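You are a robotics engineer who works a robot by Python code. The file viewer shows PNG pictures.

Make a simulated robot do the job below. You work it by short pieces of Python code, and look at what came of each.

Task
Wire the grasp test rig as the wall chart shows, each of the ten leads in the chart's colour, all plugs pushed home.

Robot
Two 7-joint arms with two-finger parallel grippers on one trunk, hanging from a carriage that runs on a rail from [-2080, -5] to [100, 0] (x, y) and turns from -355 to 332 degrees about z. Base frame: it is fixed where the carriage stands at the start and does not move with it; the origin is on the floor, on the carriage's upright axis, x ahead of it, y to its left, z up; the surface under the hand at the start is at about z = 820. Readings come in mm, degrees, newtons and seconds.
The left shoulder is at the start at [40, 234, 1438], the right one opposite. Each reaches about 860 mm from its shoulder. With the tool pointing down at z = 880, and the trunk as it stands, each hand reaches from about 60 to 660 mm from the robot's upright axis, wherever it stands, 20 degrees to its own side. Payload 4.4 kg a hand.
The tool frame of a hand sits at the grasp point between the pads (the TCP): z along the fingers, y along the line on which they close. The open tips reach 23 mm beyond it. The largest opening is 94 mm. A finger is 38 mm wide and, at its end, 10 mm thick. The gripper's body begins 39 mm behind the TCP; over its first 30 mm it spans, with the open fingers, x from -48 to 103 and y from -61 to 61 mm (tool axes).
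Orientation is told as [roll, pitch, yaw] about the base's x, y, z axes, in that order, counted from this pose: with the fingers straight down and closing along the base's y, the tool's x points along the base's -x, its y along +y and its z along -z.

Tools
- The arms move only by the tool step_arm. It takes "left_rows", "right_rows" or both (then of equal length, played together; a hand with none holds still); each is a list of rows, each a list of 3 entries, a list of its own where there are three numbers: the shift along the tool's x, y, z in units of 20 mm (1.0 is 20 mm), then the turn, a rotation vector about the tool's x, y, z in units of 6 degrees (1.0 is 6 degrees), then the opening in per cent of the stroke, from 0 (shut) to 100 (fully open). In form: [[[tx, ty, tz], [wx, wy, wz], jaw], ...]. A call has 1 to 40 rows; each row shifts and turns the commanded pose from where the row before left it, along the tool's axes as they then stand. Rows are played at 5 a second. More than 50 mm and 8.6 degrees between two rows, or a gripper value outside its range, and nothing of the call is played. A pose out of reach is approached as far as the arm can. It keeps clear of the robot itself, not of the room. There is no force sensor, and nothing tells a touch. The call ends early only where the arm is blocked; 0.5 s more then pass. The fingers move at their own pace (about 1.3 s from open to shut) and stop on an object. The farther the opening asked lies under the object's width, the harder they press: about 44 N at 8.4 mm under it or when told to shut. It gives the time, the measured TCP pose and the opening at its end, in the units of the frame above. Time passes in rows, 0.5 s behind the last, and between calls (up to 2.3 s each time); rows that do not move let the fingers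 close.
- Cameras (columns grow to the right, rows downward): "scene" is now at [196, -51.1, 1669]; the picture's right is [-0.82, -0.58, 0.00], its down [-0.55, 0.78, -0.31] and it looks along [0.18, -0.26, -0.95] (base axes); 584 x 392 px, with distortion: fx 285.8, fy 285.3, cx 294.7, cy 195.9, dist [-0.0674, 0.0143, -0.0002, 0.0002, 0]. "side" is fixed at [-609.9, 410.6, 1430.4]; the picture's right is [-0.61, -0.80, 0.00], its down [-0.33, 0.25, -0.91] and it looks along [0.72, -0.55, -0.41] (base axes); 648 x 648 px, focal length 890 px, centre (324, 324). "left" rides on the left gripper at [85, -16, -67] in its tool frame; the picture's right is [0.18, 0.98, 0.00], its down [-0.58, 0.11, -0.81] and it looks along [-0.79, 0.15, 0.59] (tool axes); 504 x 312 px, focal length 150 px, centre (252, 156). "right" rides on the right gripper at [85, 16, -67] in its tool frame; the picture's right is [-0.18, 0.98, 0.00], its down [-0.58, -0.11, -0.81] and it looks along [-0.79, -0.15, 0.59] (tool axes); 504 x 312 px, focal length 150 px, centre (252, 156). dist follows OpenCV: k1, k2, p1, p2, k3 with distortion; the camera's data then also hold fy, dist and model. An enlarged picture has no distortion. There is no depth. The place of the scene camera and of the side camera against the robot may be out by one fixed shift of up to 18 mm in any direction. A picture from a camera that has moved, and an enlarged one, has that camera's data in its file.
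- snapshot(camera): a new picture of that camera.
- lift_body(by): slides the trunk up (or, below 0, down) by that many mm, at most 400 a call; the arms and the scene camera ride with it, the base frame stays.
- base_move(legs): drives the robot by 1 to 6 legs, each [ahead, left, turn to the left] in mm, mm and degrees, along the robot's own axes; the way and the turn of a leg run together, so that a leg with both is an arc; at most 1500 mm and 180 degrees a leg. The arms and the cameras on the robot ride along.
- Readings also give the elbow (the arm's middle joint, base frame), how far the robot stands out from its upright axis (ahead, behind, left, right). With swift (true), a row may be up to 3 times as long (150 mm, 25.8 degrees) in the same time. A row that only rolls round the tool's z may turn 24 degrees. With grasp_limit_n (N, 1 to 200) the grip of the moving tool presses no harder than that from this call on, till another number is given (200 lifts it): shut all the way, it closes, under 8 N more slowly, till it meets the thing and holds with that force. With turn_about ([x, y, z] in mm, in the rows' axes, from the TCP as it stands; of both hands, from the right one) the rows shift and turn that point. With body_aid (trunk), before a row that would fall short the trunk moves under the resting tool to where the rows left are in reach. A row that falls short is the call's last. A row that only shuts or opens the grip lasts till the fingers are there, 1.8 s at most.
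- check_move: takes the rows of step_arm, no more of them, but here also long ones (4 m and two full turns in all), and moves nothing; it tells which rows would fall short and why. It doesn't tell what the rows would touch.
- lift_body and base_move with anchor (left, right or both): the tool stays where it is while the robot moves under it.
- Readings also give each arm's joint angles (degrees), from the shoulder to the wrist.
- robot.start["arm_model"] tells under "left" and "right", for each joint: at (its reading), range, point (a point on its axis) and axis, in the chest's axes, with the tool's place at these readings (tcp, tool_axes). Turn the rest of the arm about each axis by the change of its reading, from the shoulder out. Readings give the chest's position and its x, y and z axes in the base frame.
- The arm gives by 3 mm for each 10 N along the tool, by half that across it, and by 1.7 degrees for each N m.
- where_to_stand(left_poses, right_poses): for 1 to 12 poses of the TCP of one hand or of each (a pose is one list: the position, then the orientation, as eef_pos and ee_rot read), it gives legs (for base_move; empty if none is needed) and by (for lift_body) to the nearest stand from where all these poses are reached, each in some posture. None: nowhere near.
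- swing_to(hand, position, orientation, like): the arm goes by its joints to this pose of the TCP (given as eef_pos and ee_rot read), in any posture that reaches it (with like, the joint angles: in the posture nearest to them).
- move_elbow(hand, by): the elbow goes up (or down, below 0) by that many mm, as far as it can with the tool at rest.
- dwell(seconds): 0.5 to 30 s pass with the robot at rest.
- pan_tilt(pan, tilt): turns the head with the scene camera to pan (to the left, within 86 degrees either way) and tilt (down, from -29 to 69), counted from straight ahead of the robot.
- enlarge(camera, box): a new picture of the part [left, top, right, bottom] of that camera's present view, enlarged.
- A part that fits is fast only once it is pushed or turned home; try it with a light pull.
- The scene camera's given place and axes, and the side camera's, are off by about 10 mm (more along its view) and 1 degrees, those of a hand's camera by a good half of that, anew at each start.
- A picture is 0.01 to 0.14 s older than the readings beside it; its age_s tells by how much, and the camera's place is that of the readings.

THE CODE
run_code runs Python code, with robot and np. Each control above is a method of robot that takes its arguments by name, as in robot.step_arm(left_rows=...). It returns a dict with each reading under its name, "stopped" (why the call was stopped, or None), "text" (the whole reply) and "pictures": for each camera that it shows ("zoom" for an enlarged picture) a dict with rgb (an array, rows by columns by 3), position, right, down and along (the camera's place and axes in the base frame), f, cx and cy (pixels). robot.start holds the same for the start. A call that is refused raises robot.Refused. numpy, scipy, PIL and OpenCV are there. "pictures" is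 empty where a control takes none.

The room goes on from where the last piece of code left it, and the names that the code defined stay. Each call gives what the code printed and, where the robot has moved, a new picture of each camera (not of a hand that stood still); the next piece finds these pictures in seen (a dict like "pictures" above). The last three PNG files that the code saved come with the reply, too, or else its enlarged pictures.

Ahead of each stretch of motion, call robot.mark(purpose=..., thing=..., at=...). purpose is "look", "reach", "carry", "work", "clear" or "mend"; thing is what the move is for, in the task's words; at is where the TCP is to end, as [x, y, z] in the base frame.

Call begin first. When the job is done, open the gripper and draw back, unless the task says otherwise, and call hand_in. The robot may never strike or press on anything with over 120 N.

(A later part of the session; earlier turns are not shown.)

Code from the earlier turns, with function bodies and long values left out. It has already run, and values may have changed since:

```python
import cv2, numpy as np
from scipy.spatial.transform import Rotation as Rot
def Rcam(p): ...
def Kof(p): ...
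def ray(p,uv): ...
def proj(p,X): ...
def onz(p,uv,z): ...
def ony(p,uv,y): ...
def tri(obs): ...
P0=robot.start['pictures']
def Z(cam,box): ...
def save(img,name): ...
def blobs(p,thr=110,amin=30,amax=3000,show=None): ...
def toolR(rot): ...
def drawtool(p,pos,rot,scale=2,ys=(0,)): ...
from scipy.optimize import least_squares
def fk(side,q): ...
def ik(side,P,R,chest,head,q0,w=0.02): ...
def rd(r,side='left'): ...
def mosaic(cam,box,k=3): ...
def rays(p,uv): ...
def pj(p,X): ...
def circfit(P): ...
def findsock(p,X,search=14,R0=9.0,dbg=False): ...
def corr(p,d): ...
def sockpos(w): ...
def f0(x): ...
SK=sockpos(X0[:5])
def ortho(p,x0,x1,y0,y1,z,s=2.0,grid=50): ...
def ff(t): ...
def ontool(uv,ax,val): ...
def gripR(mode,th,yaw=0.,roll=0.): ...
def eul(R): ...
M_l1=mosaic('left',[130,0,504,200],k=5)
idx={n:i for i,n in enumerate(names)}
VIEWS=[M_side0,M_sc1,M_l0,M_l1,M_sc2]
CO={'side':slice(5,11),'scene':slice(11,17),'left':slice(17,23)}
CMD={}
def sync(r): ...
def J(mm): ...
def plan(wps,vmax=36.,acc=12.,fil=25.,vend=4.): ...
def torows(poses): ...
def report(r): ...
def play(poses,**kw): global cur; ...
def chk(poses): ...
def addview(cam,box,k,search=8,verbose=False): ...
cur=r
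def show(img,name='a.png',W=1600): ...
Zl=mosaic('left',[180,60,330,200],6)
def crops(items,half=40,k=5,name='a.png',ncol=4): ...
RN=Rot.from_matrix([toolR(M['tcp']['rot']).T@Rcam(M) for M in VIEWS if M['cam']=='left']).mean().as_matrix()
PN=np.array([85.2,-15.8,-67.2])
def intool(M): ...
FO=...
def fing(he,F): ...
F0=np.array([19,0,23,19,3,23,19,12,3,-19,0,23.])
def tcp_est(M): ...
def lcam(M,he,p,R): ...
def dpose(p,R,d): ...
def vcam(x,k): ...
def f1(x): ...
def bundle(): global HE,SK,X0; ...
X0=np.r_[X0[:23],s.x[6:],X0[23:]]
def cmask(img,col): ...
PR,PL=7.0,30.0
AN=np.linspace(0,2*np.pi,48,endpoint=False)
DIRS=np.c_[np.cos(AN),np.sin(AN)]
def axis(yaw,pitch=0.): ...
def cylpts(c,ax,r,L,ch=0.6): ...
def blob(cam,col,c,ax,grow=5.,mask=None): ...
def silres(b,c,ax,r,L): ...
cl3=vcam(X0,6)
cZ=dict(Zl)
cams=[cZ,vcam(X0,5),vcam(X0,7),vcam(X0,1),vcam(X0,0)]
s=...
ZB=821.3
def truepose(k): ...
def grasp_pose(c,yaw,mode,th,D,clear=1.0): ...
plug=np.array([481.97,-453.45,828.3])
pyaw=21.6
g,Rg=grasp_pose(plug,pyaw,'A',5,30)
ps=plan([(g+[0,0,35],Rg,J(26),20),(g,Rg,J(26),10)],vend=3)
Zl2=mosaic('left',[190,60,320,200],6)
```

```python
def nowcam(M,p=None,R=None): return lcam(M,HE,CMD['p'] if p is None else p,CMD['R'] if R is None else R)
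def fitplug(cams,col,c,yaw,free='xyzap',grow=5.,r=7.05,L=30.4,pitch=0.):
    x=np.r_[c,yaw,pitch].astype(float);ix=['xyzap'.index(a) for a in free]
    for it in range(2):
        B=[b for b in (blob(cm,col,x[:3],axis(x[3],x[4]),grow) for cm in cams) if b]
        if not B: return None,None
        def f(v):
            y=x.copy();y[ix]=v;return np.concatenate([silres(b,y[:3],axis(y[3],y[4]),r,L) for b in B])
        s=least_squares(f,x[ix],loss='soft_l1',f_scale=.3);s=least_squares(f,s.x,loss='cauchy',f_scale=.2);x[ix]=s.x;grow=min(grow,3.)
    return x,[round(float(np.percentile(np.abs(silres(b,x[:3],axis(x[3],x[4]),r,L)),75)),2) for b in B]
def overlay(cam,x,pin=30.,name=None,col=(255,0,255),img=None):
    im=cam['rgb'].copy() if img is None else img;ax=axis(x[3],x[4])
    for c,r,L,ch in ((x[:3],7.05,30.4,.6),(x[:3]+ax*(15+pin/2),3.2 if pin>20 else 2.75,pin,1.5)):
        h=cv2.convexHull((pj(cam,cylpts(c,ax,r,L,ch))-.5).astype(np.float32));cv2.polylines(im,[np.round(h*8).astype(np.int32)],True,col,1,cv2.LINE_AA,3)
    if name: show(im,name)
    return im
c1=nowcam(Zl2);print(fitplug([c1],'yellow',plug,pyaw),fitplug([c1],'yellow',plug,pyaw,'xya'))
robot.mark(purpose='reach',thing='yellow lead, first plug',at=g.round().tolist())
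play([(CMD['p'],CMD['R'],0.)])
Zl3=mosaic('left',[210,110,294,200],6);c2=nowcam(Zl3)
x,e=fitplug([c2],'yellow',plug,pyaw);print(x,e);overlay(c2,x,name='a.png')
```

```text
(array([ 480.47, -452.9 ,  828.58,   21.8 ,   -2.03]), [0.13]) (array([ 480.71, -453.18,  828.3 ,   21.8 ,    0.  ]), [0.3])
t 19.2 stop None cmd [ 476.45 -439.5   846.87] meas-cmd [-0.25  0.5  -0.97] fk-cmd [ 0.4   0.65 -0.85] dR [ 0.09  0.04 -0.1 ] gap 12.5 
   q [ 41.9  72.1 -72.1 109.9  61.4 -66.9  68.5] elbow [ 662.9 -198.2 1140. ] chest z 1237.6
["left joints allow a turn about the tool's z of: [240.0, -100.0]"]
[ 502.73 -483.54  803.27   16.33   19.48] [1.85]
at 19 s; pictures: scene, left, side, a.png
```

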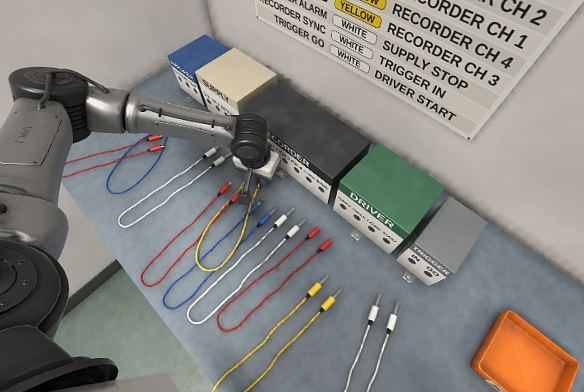

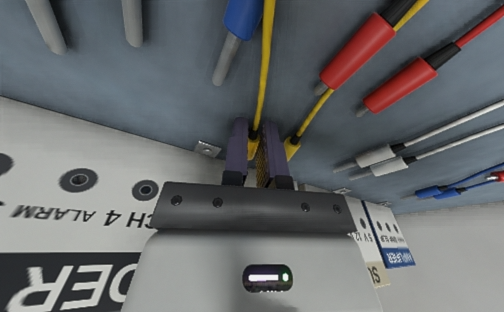

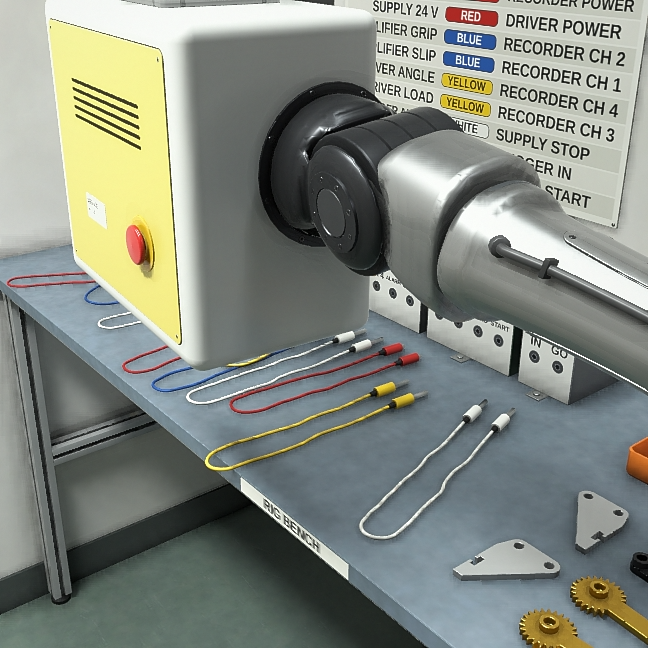

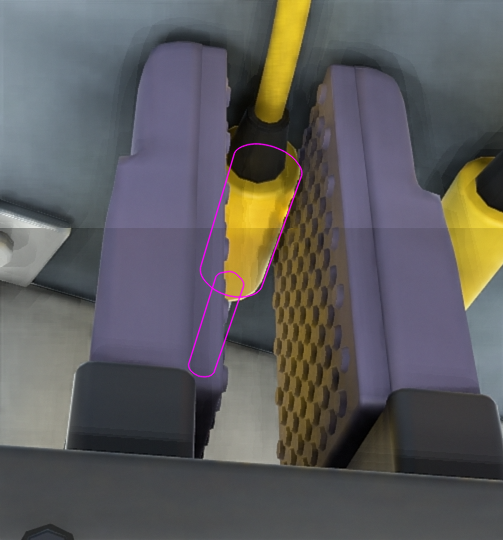

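```python
HOLD={}
def sethold(c,yaw,pitch=0.):
    ct=CMD['R'].T@(np.array(c)-CMD['p']);at=CMD['R'].T@axis(yaw,pitch);ct[1]=0;at[1]=0;at/=np.linalg.norm(at);HOLD.update(c=ct,a=at)
def sockpose(n,stand,mode,roll=0.,d=(0,0,0)):
    "TCP pose that puts the plug's front face `stand` mm before the panel"
    a=HOLD['a'];th=np.degrees(np.arcsin(a[2]));R=gripR(mode,th,X0[3],roll);ax=R@a
    c=SK[idx[n]]+np.array(d,float)-ax*(stand+15.2)
    return c-R@HOLD['c'],R
sethold((480.6,-453.0,828.4),21.6);print(HOLD,SK[idx['D_LOAD']])
p1,R1=sockpose('D_LOAD',30+8,'A');print(p1,eul(R1))
g=CMD['p'].copy()
ps=plan([(g+[-3,8,30],CMD['R'],0,14),((440,-385,965),gripR('A',5,10),0),((275,-335,960),R1,0),(p1+[6,22,8],R1,0,24),(p1,R1,0,10)],fil=40,vend=3)
robot.mark(purpose='carry',thing='yellow lead, first plug, to DRIVER LOAD',at=p1.round().tolist())
print(len(ps));play(ps)
M=addview('left',[0,30,504,200],4,verbose=True)
def sidezoom(X,k=6):
    c=corr(P0['side'],X0[CO['side']]);u=pj(c,X)[0];w=648//k;l,t=int(np.clip(u[0]-w/2,0,648-w)),int(np.clip(u[1]-w/2,0,648-w))
    z=Z('side',[l,t,l+w,t+w]);z['cam']='side';return corr(z,X0[CO['side']])
def scenezoom(X,k=6,d=None):
    s_=robot.snapshot(camera='scene')['pictures']['scene'];d=X0[CO['scene']] if d is None else d
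    u=proj(corr(s_,d),X)[0];w,h=584/k,392/k;l,t=int(np.clip(u[0]-w/2,0,584-w)),int(np.clip(u[1]-h/2,0,392-h))
    z=Z('scene',[l,t,l+int(w),t+int(h)]);z['cam']='scene';return corr(z,d)
def heldx():
    c=CMD['p']+CMD['R']@HOLD['c'];a=CMD['R']@HOLD['a'];return np.r_[c,np.degrees(np.arctan2(a[0],-a[1])),np.degrees(np.arcsin(a[2]))]
zs=sidezoom(SK[idx['D_LOAD']]+[0,25,0]);show(np.hstack([zs['rgb'],overlay(zs,heldx())]))
```

```text
{'c': array([-12.41,   0.  ,  19.63]), 'a': array([-1.  ,  0.  ,  0.09])} [ 186.85 -500.46  870.7 ]
[ 186.66 -433.19  889.17] [  0.    -5.   -89.83]
20
t 23.7 stop None cmd [ 186.66 -433.19  889.17] meas-cmd [-0.16  2.19 -1.17] fk-cmd [-0.16  2.09 -1.78] dR [ 0.   -0.1  -0.06] gap 12.5 
   q [ 51.4  36.5 -76.1 115.6  53.3 -92.7  79.2] elbow [ 504.3 -333.1 1046.4] chest z 1238.6
["left joints allow a turn about the tool's z of: [280.0, -120.0]"]
left ['R_PWR', 'R_1', 'R_2', 'R_3', 'R_4', 'R_ALARM', 'R_SYNC', 'D_PWR', 'D_START', 'T_IN', 'T_GO'] [[2.2, 0.5, 9.1], [2.0, 0.5, 9.1], [1.7, 0.6, 9.0], [1.6, 0.6, 9.0], [1.2, 0.6, 9.1], [1.0, 0.7, 9.1], [0.7, 0.7, 9.0], [0.1, 0.8, 9.1], [-0.8, 0.9, 9.1], [-1.5, 0.8, 9.1], [-1.9, 0.9, 9.1]]
at 24 s; pictures: scene, left, side, a.png
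```

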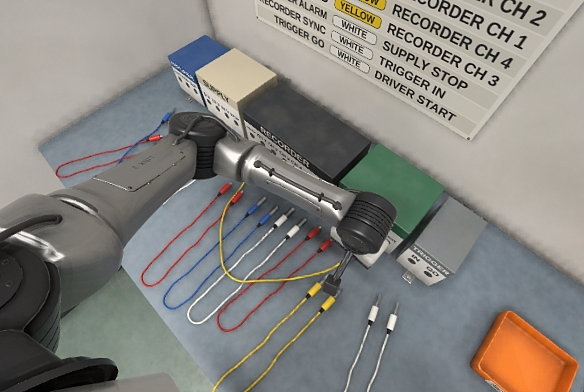

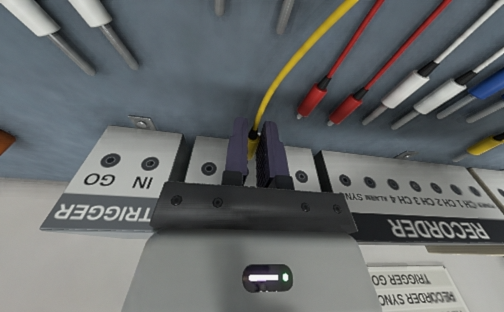

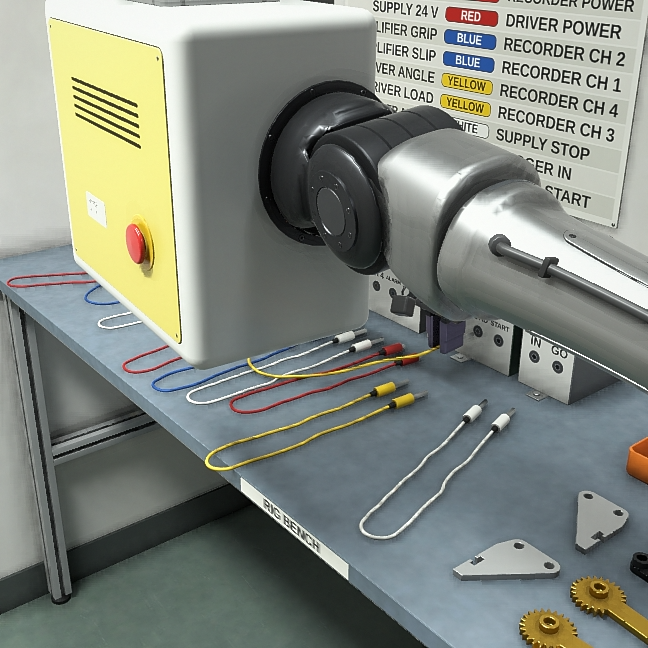

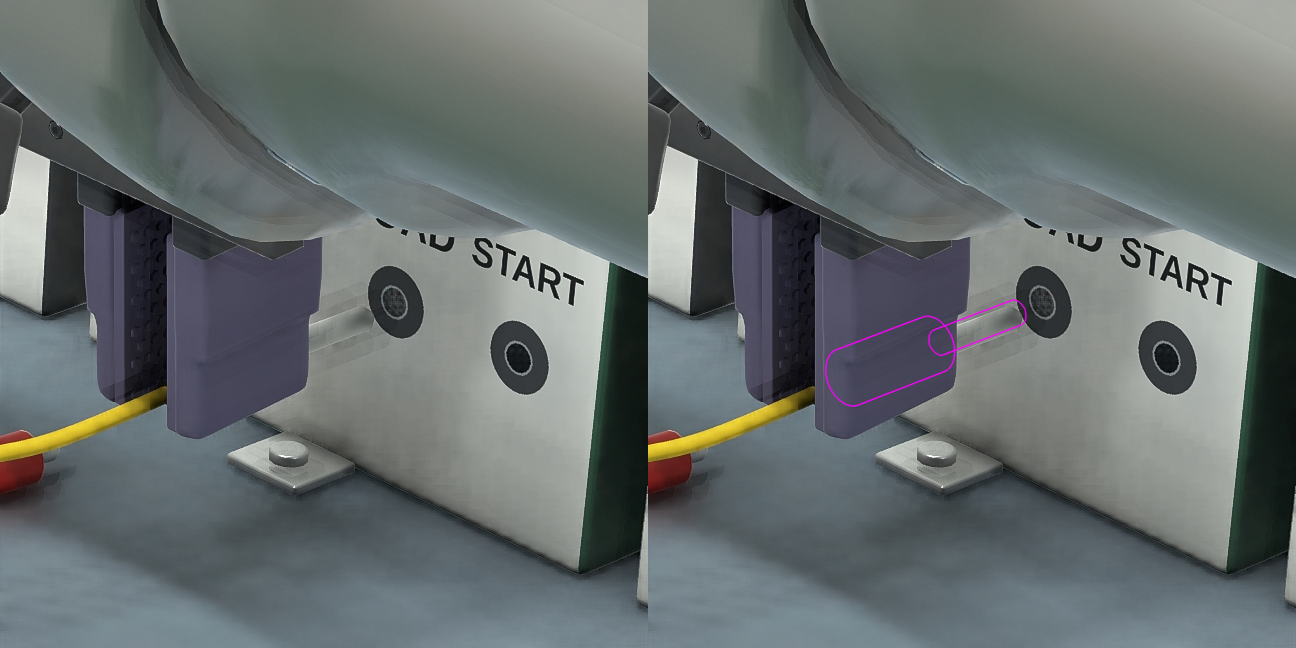

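```python
bundle()
k=len(VIEWS)-1;pt,Rt_=truepose(k);print('true-cmd',pt-CMD['p'],np.degrees(Rot.from_matrix(Rt_@CMD['R'].T).as_rotvec()))
def heldx(p=None,R=None):
    p=CMD['p'] if p is None else p;R=CMD['R'] if R is None else R
    c=p+R@HOLD['c'];a=R@HOLD['a'];return np.r_[c,np.degrees(np.arctan2(a[0],-a[1])),np.degrees(np.arcsin(a[2]))]
def mag(cam,X,half=90,k=4):
    u=pj(cam,X)[0];l,t=int(u[0]-half),int(u[1]-half);P=np.pad(cam['rgb'],((half*2,half*2),(half*2,half*2),(0,0)))
    q=dict(cam);q.pop('gray',None);q.update(rgb=cv2.resize(P[t+2*half:t+4*half,l+2*half:l+4*half],None,fx=k,fy=k,interpolation=cv2.INTER_CUBIC),f=cam['f']*k,cx=(cam['cx']-l)*k,cy=(cam['cy']-t)*k);return q
def stretch(im,lo=90,hi=200): return np.clip((im.astype(float)-lo)*255/(hi-lo),0,255).astype(np.uint8)
zs=sidezoom(SK[idx['D_LOAD']]+[0,25,0]);m=mag(zs,SK[idx['D_LOAD']]+[0,15,0])
m['rgb']=stretch(m['rgb']);o=overlay(m,heldx(pt,Rt_));u=pj(m,SK[idx['D_LOAD']])[0];cv2.drawMarker(o,(int(u[0]),int(u[1])),(0,255,0),0,14)
show(np.hstack([m['rgb'],o]));print(heldx(pt,Rt_),SK[idx['D_LOAD']])
```

```text
row [ 902.6  -498.24  870.94    0.13] 1.0013 +- [0.92 0.86 0.97 0.06 0.  ]
side [ 0.45  1.99  7.02 -0.12  0.63  0.38] +- [4.38 9.05 1.71 0.33 0.19 0.39]
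scene [ 1.07 -1.14 25.66 -0.34  0.    1.42] +- [1.4  1.8  1.17 0.13 0.11 0.09]
left [ -1.09  -2.1  -12.05   0.01   0.3    0.43] +- [0.15 0.68 0.66 0.07 0.06 0.04]
0 side 20 rms 0.09 [ 0.  0.  0. -0.  0.  0.]
1 scene 20 rms 0.13 [ 0.57 -0.14 -0.97 -0.04  0.13 -0.01]
2 left 9 rms 0.08 [-0.25  0.11  0.48 -0.04 -0.07 -0.  ]
3 left 11 rms 0.12 [ 0.13  0.37 -0.11  0.03 -0.05 -0.01]
4 scene 13 rms 0.07 [-0.14 -0.2   0.62  0.04 -0.03  0.  ]
5 left 14 rms 0.06 [-0.24  0.46 -0.02  0.03  0.03 -0.02]
6 left 11 rms 0.06 [-0.07 -0.25  0.33 -0.01  0.01  0.  ]
7 scene 15 rms 0.11 [-0.41  0.33  0.34 -0.01 -0.09  0.02]
8 left 11 rms 0.09 [ 0.5  -1.13 -0.61  0.01 -0.02  0.03]
true-cmd [ 0.41  0.99 -1.24] [-0.04 -0.1  -0.04]
[ 187.13 -446.29  869.47    0.13    0.04] [ 186.7  -499.9   870.94]
at 24 s; pictures: a.png
```

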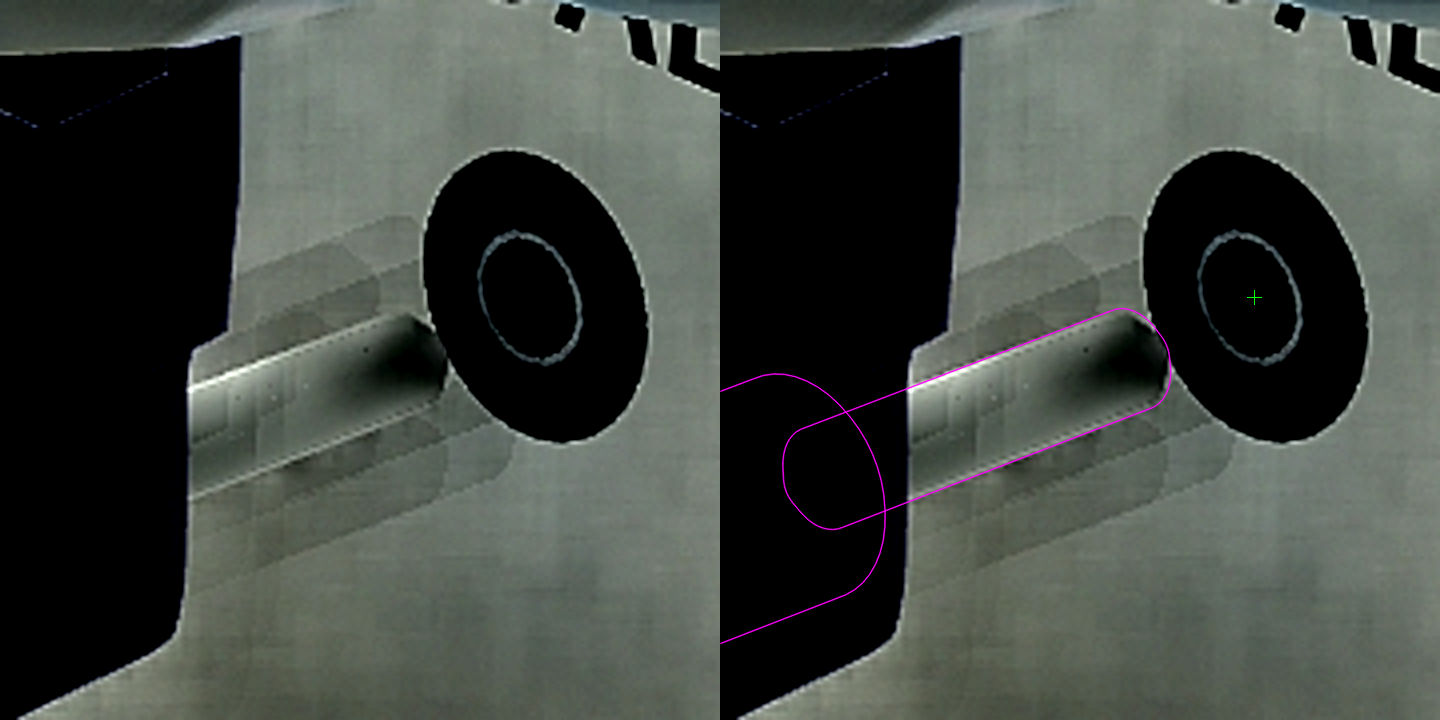

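```python
CMD['p'],CMD['R']=pt.copy(),Rt_.copy()
pa,R1=sockpose('D_LOAD',34,'A');pb,_=sockpose('D_LOAD',17,'A')
ps=plan([(pa,R1,0,3),(pb,R1,0,4)],fil=1,vend=2.5)
robot.mark(purpose='work',thing='yellow plug into DRIVER LOAD',at=pb.round().tolist())
print(len(ps));play(ps)
def locate(M,prior=(.7,.07),search=6,verbose=True):
    "TCP pose from the readings and the sockets in this hand picture"
    p,R=tcp_est(M);c=lcam(M,HE,p,R);obs={}
    for i in range(20):
        u=pj(c,SK[i])[0]
        if ((SK[i]-c['position'])@c['along'])<10 or not(0<u[0]<M['rgb'].shape[1] and 0<u[1]<M['rgb'].shape[0]): continue
        o=findsock(c,SK[i],search=search)
        if o: obs[i]=o[0]
    ii=list(obs);M['obs']=obs
    def f(d): return np.r_[((pj(lcam(M,HE,*dpose(p,R,d)),SK[ii])-np.array([obs[i] for i in ii]))/0.3).ravel() if ii else [],d[:3]/prior[0],d[3:]/prior[1]]
    s=least_squares(f,np.zeros(6),loss='soft_l1',f_scale=2);p2,R2=dpose(p,R,s.x)
    if verbose: print('locate',len(ii),'sockets; true-cmd',p2-CMD['p'],np.degrees(Rot.from_matrix(R2@CMD['R'].T).as_rotvec()),'true-read',s.x[:3],'+-',np.sqrt(np.diag(np.linalg.inv(s.jac.T@s.jac)))[:3],'rms',round(float(np.sqrt(np.mean(s.fun**2))),2))
    return p2,R2
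def handpic(box=(0,30,504,200),k=4):
    M=mosaic('left',list(box),k);M['tcp']=rd(cur);M['cmd']=(CMD['p'].copy(),CMD['R'].copy());return M
M=handpic();pt,Rt_=locate(M)
zs=sidezoom(SK[idx['D_LOAD']]+[0,25,0]);m=mag(zs,SK[idx['D_LOAD']]+[0,15,0]);show(np.hstack([m['rgb'],overlay(m,heldx(pt,Rt_))]))
```

```text
6
t 25.1 stop None cmd [ 186.59 -453.62  889.41] meas-cmd [ 0.11  1.92 -0.91] fk-cmd [-0.2   1.84  0.28] dR [ 0.1  -0.1  -0.02] gap 12.5 
   q [ 53.3  35.9 -76.2 112.1  54.8 -91.5  77. ] elbow [ 497.8 -339.6 1049.9] chest z 1238.7
["left joints allow a turn about the tool's z of: [270.0, -120.0]"]
locate 11 sockets; true-cmd [-0.23  1.75  0.31] [-0.   -0.12 -0.04] true-read [0.06 0.88 0.35] +- [0.05 0.05 0.07] rms 0.4
at 25 s; pictures: scene, left, side, a.png
```

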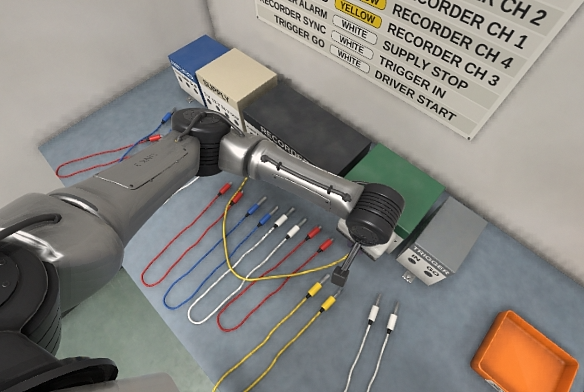

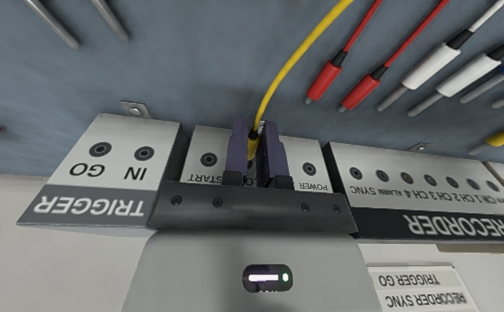

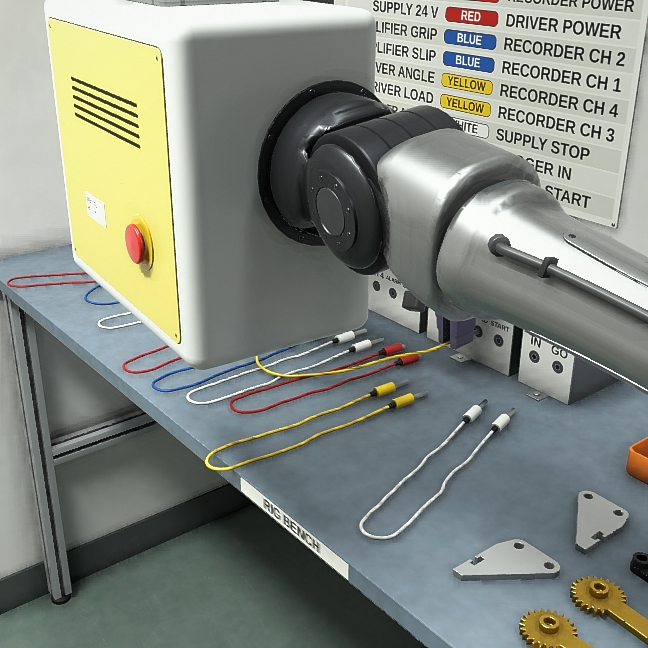

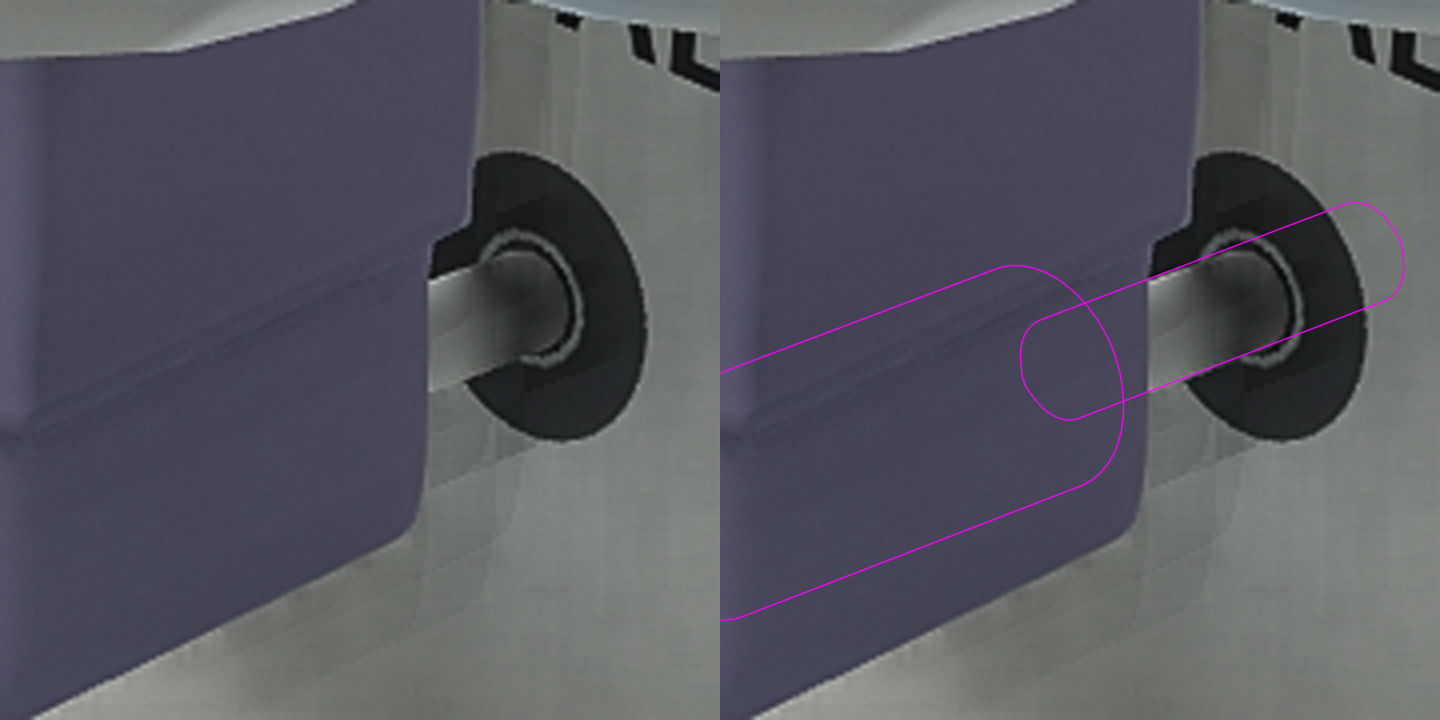

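```python
def regrip_pose(n,stand,th=22,D=33,h=9):
    R=gripR('A',th,X0[3]);ax=axis(X0[3]);return SK[idx[n]]-ax*(stand+D)+[0,0,h],R
pr,Rr=regrip_pose('D_LOAD',18.7)
robot.mark(purpose='work',thing='yellow plug into DRIVER LOAD',at=regrip_pose('D_LOAD',0)[0].round().tolist())
p0,R0_=CMD['p'].copy(),CMD['R'].copy()
CMD['jaw']=J(21);ps=[(p0,R0_,J(21))]+plan([(pr,Rr,J(21),30)],vend=8)
play(ps)
M=handpic();pt,Rt_=locate(M)
Zl2=mosaic('left',[210,110,294,200],6);c1=nowcam(Zl2,pt,Rt_)
x,e=fitplug([c1],'yellow',SK[idx['D_LOAD']]+[0,34,0],0);print(x-np.r_[SK[idx['D_LOAD']],0,0],e);overlay(c1,x,name='a.png')
```

```text
t 27.1 stop None cmd [ 186.58 -448.2   879.94] meas-cmd [-0.98  0.9  -1.74] fk-cmd [-0.84  1.39 -1.47] dR [ 0.2   0.19 -0.11] gap 21.8 
   q [ 50.1  37.4 -80.4 118.8  33.5 -88.6  83.6] elbow [ 504.4 -323.2 1040.1] chest z 1238.7
["left joints allow a turn about the tool's z of: [300.0, -160.0]"]
locate 11 sockets; true-cmd [-0.28  0.5  -0.74] [ 0.06  0.09 -0.02] true-read [0.48 0.06 0.61] +- [0.05 0.05 0.07] rms 0.39
[ 2.46 17.09 -3.35 -2.46 -3.4 ] [1.16]
at 27 s; pictures: scene, left, side, a.png
```

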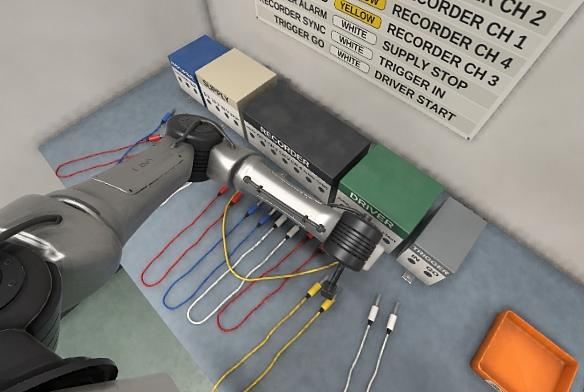

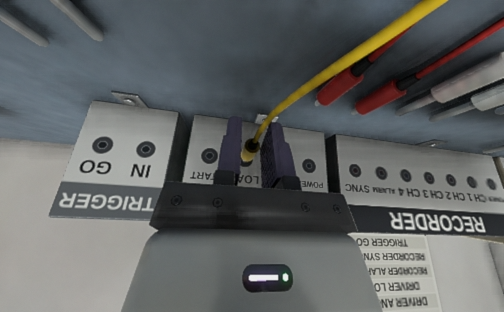

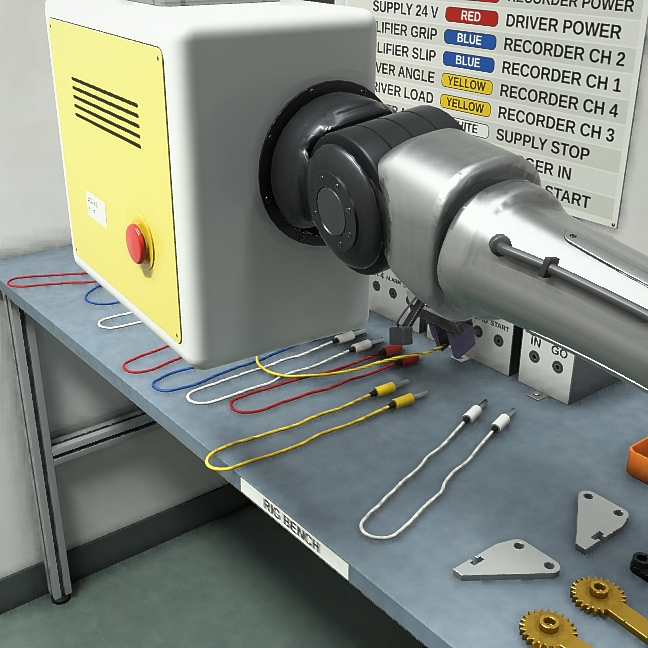

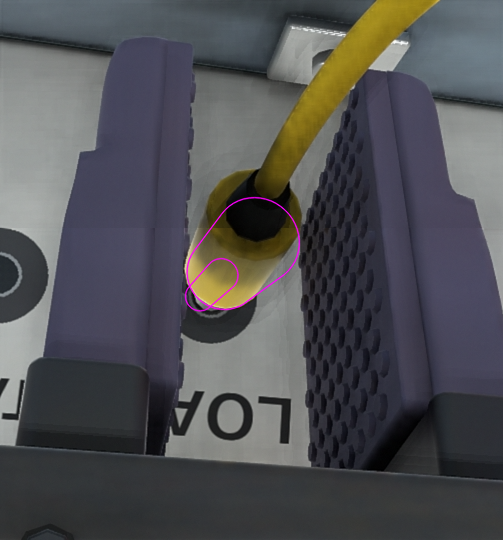

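```python
def cmask(img,col):
    h,s_,v=[a.astype(int) for a in cv2.split(cv2.cvtColor(cv2.GaussianBlur(img,(3,3),0),cv2.COLOR_RGB2HSV))]
    if col=='yellow': return (h>15)&(h<38)&(s_>80)&(v>35)
    if col=='red': return ((h<9)|(h>168))&(s_>90)&(v>35)
    if col=='blue': return (h>100)&(h<120)&(s_>120)&(v>40)
    if col=='white': return (s_<32)&(v>150)
x,e=fitplug([c1],'yellow',SK[idx['D_LOAD']]+[0,34,0],0);print(x-np.r_[SK[idx['D_LOAD']],0,0],e)
a=overlay(c1,x);b=overlay(c1,np.r_[SK[idx['D_LOAD']]+[0,33.9,0],0,0],col=(0,255,0));show(cv2.resize(np.hstack([a,b]),None,fx=1.5,fy=1.5))
```

```text
[ 0.17 31.67 -1.18  0.55  1.52] [0.1]
at 27 s; pictures: a.png
```

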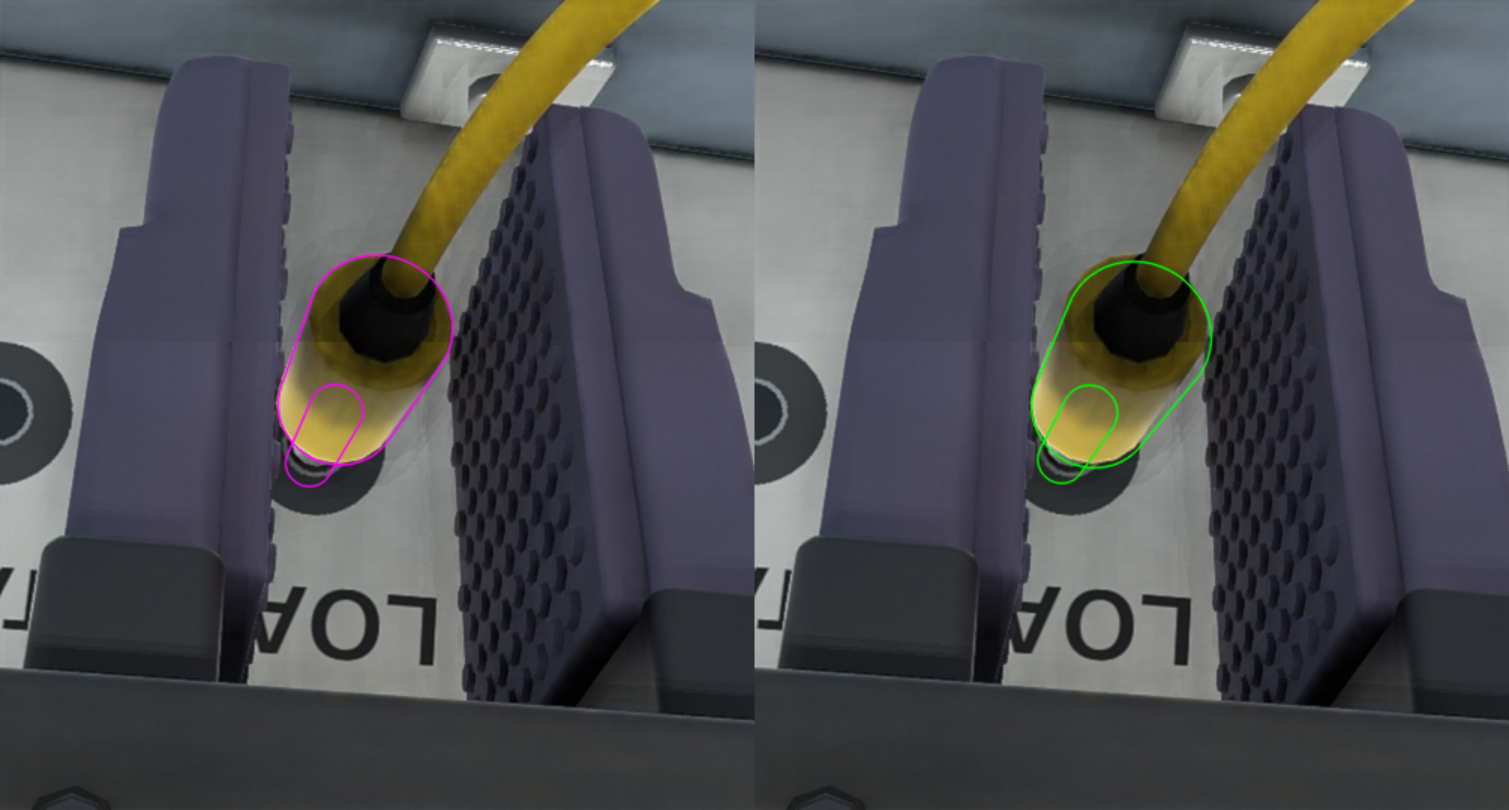

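```python
p0,R0_=CMD['p'].copy(),CMD['R'].copy();ax=axis(X0[3]);pstart=pt.copy()
CMD['jaw']=0.
ps=[(p0,R0_,0.)]+plan([(p0+ax*21.5+[0,0,0.5],R0_,0.,4)],vend=2.5)
play(ps)
M=handpic();pt,Rt_=locate(M);print('advanced',pt-pstart)
zs=sidezoom(SK[idx['D_LOAD']]+[0,25,0]);Zl2=mosaic('left',[210,110,294,200],6);show(np.hstack([zs['rgb'][54:594],Zl2['rgb'][:540]]))
```

```text
t 29.4 stop None cmd [ 186.63 -469.7   880.44] meas-cmd [ 0.37  4.8  -0.14] fk-cmd [-0.71  4.06 -1.2 ] dR [ 0.6  -0.09  0.3 ] gap 12.4 
   q [ 51.1  36.8 -79.3 115.6  35.4 -87.5  81.3] elbow [ 501.3 -328.5 1042.7] chest z 1238.6
["left joints allow a turn about the tool's z of: [300.0, -160.0]"]
locate 10 sockets; true-cmd [-0.11  4.66 -0.48] [0.55 0.02 0.12] true-read [-1.09  0.05 -0.66] +- [0.05 0.05 0.05] rms 0.58
advanced [  0.22 -17.35   0.76]
at 29 s; pictures: scene, left, side, a.png
```

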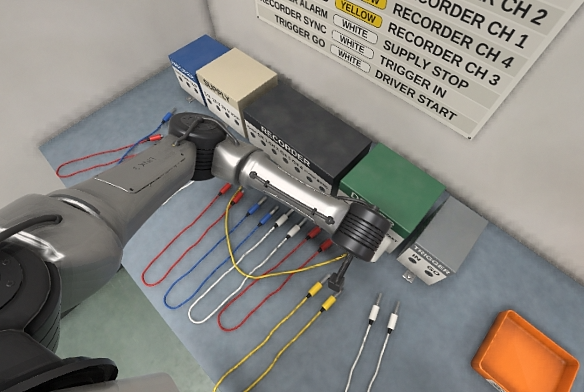

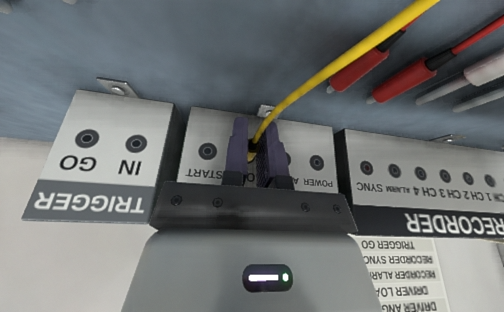

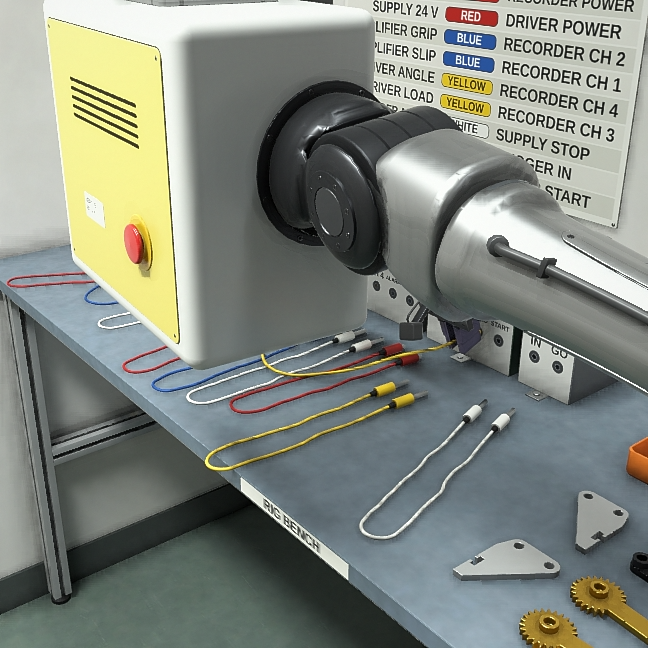

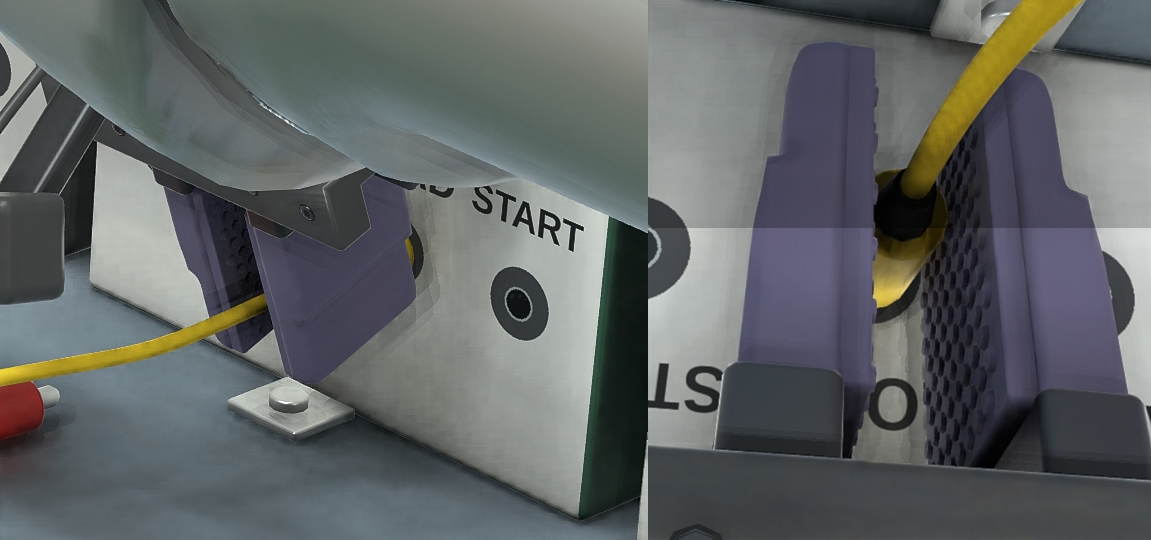

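```python
def homex(n,gap=0.): return np.r_[SK[idx[n]]-axis(X0[3])*(15.2+gap),X0[3],0]
def recentre(cam,search=5):
    "shift a zoom so that the visible free sockets match"
    D=[]
    for i in range(20):
        u=pj(cam,SK[i])[0]
        if 30<u[0]<cam['rgb'].shape[1]-30 and 30<u[1]<cam['rgb'].shape[0]-30:
            o=findsock(cam,SK[i],search=search)
            if o: D.append(o[0]-u)
    q=dict(cam)
    if D: d=np.mean(D,0);q['cx']+=d[0];q['cy']+=d[1]
    print('recentre',len(D),np.mean(D,0) if D else '');return q
z=recentre(zs);m=mag(z,SK[idx['D_LOAD']],half=50,k=6)
def ring(cam,im,c,r,col):
    cv2.polylines(im,[np.round((pj(cam,c+np.c_[DIRS[:,0],0*AN,DIRS[:,1]]*r)-.5)*8).astype(np.int32)],True,col,1,cv2.LINE_AA,3)
o=m['rgb'].copy();ring(m,o,SK[idx['D_LOAD']],7,(255,0,255));ring(m,o,SK[idx['D_LOAD']]+[0,2,0],7,(0,255,255));ring(m,o,SK[idx['D_LOAD']],9,(0,255,0))
show(np.hstack([m['rgb'],o]))
```

```text
recentre 1 [-0.37 -0.25]
at 29 s; pictures: a.png
```

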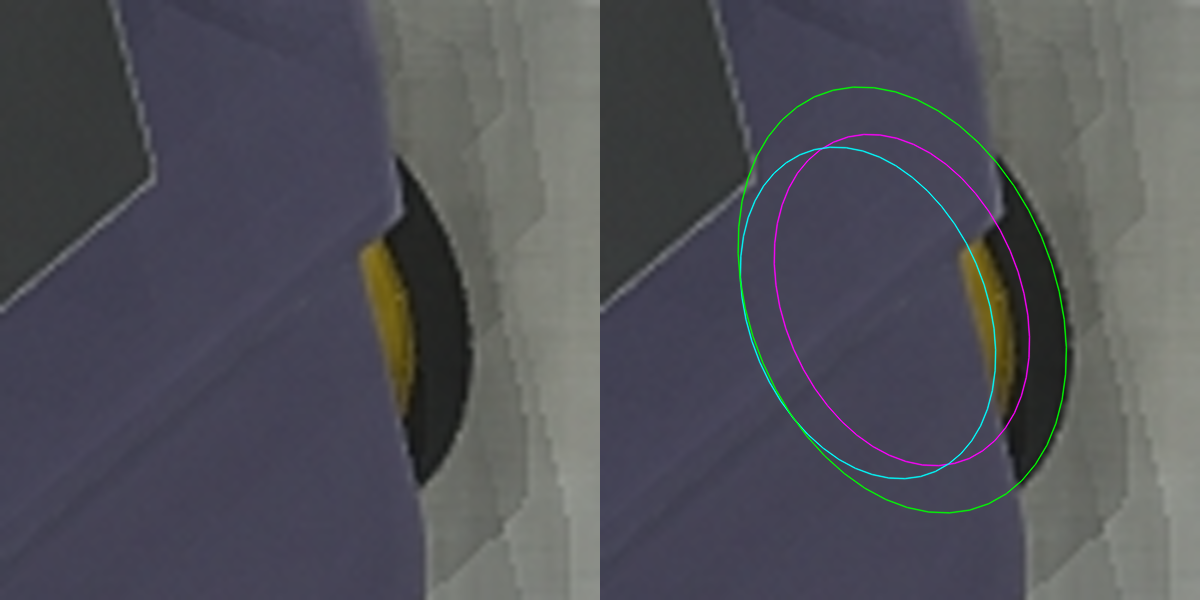

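```python
pA=pt.copy();p0,R0_=CMD['p'].copy(),CMD['R'].copy()
play([(p0+ax*1.25,R0_,0.),(p0+ax*2.5,R0_,0.)])
M=handpic();pt,Rt_=locate(M);print('advanced',pt-pA)
z2=recentre(sidezoom(SK[idx['D_LOAD']]+[0,25,0]));m2=mag(z2,SK[idx['D_LOAD']],half=50,k=6)
pB=pt.copy();p0=CMD['p'].copy()
play(plan([(p0-ax*7.7,R0_,0.,3)],vend=2.5))
M=handpic();pt,Rt_=locate(M);print('pulled',pt-pB)
z3=recentre(sidezoom(SK[idx['D_LOAD']]+[0,25,0]));m3=mag(z3,SK[idx['D_LOAD']],half=50,k=6)
T=[]
for mm in (m,m2,m3):
    o=mm['rgb'].copy();ring(mm,o,SK[idx['D_LOAD']],7,(255,0,255));ring(mm,o,SK[idx['D_LOAD']],9,(0,255,0));T.append(o[:,150:550])
show(np.hstack(T))
```

```text
t 29.9 stop None cmd [ 186.63 -472.2   880.44] meas-cmd [-0.53  6.2  -0.94] fk-cmd [-1.58  6.01 -1.16] dR [ 0.6  -0.09  0.2 ] gap 12.4 
   q [ 51.2  36.7 -79.3 115.4  35.5 -87.3  81.1] elbow [ 503.6 -328.4 1044.2] chest z 1238.7
["left joints allow a turn about the tool's z of: [300.0, -160.0]"]
locate 10 sockets; true-cmd [-0.1   6.21 -0.5 ] [0.52 0.02 0.08] true-read [0.43 0.22 0.2 ] +- [0.05 0.05 0.05] rms 0.47
advanced [ 0.02 -0.94 -0.01]
recentre 1 [-0.37 -0.25]
t 30.9 stop None cmd [ 186.61 -464.5   880.44] meas-cmd [-0.61 -1.5  -1.14] fk-cmd [-0.55 -1.23 -1.57] dR [0.3  0.09 0.03] gap 12.4 
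   q [ 51.8  36.9 -80.4 115.9  35.5 -87.2  82.1] elbow [ 503.7 -332.2 1044.5] chest z 1237.6
["left joints allow a turn about the tool's z of: [300.0, -160.0]"]
locate 10 sockets; true-cmd [-0.12 -1.45 -0.62] [0.35 0.02 0.14] true-read [-0.05 -0.83 -0.12] +- [0.05 0.05 0.05] rms 0.45
pulled [-0.04  0.04 -0.12]
recentre 1 [-0.36 -0.24]
at 31 s; pictures: scene, side, a.png
```

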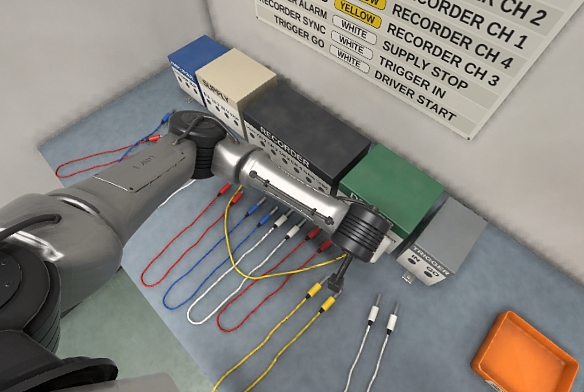

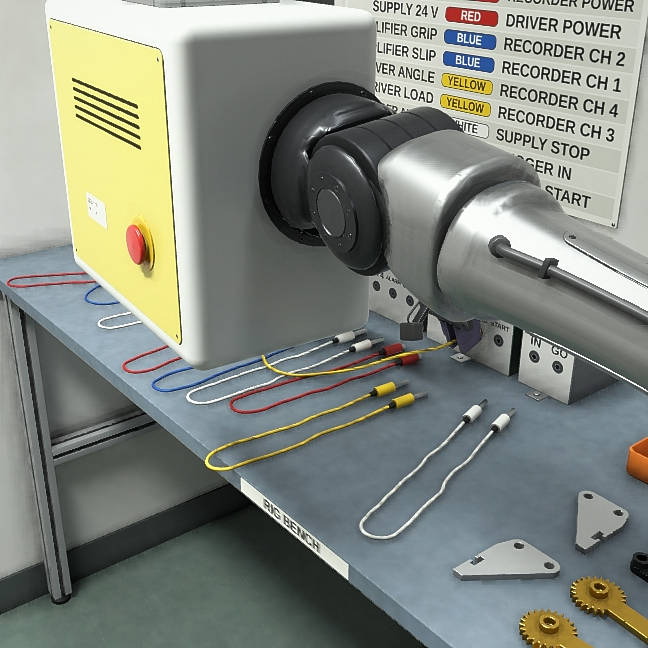

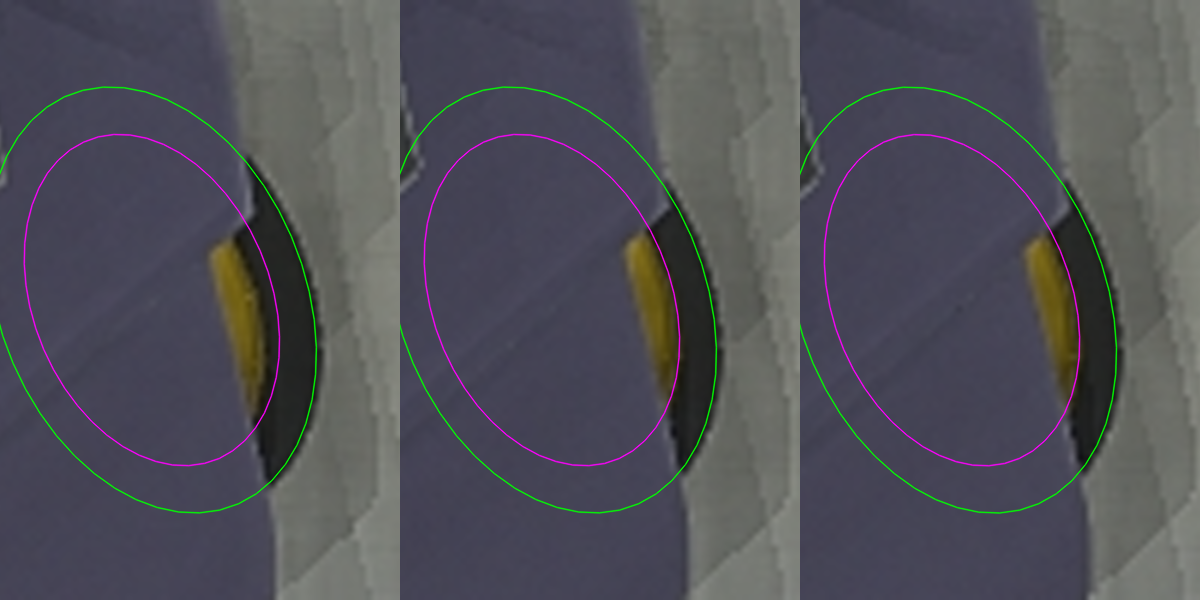

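```python
def scenecam(box=(40,30,460,392),k=5,verbose=True):
    "scene mosaic, its pose refined on the free sockets"
    M=mosaic('scene',list(box),k);d0=X0[CO['scene']];c=corr(M,d0);obs={}
    for i in range(20):
        o=findsock(c,SK[i],search=6)
        if o: obs[i]=o[0]
    ii=list(obs);M['obs']=obs
    f=lambda d: np.r_[((pj(corr(M,d0+d),SK[ii])-np.array([obs[i] for i in ii]))/0.25).ravel() if ii else [],d[:3]/1.,d[3:]/.1]
    s=least_squares(f,np.zeros(6),loss='soft_l1',f_scale=2)
    if verbose: print('scene',len(ii),s.x)
    c=corr(M,d0+s.x);c['d']=d0+s.x;return c
def top(c,x0=-50,x1=1000,name='b.png',s=1.6,y1=-40): show(ortho(c,x0,x1,-540,y1,826,s),name,1700)
C=scenecam();top(C)
Mr=handpic((400,40,504,200),5);cr=nowcam(Mr,pt,Rt_);show(Mr['rgb'])
print(fitplug([cr],'yellow',(518.6,-439,828.3),22,'xya',grow=12))
```

```text
scene 16 [-0.3   0.45  0.46 -0.   -0.09  0.02]
(None, None)
at 31 s; pictures: b.png, a.png
```

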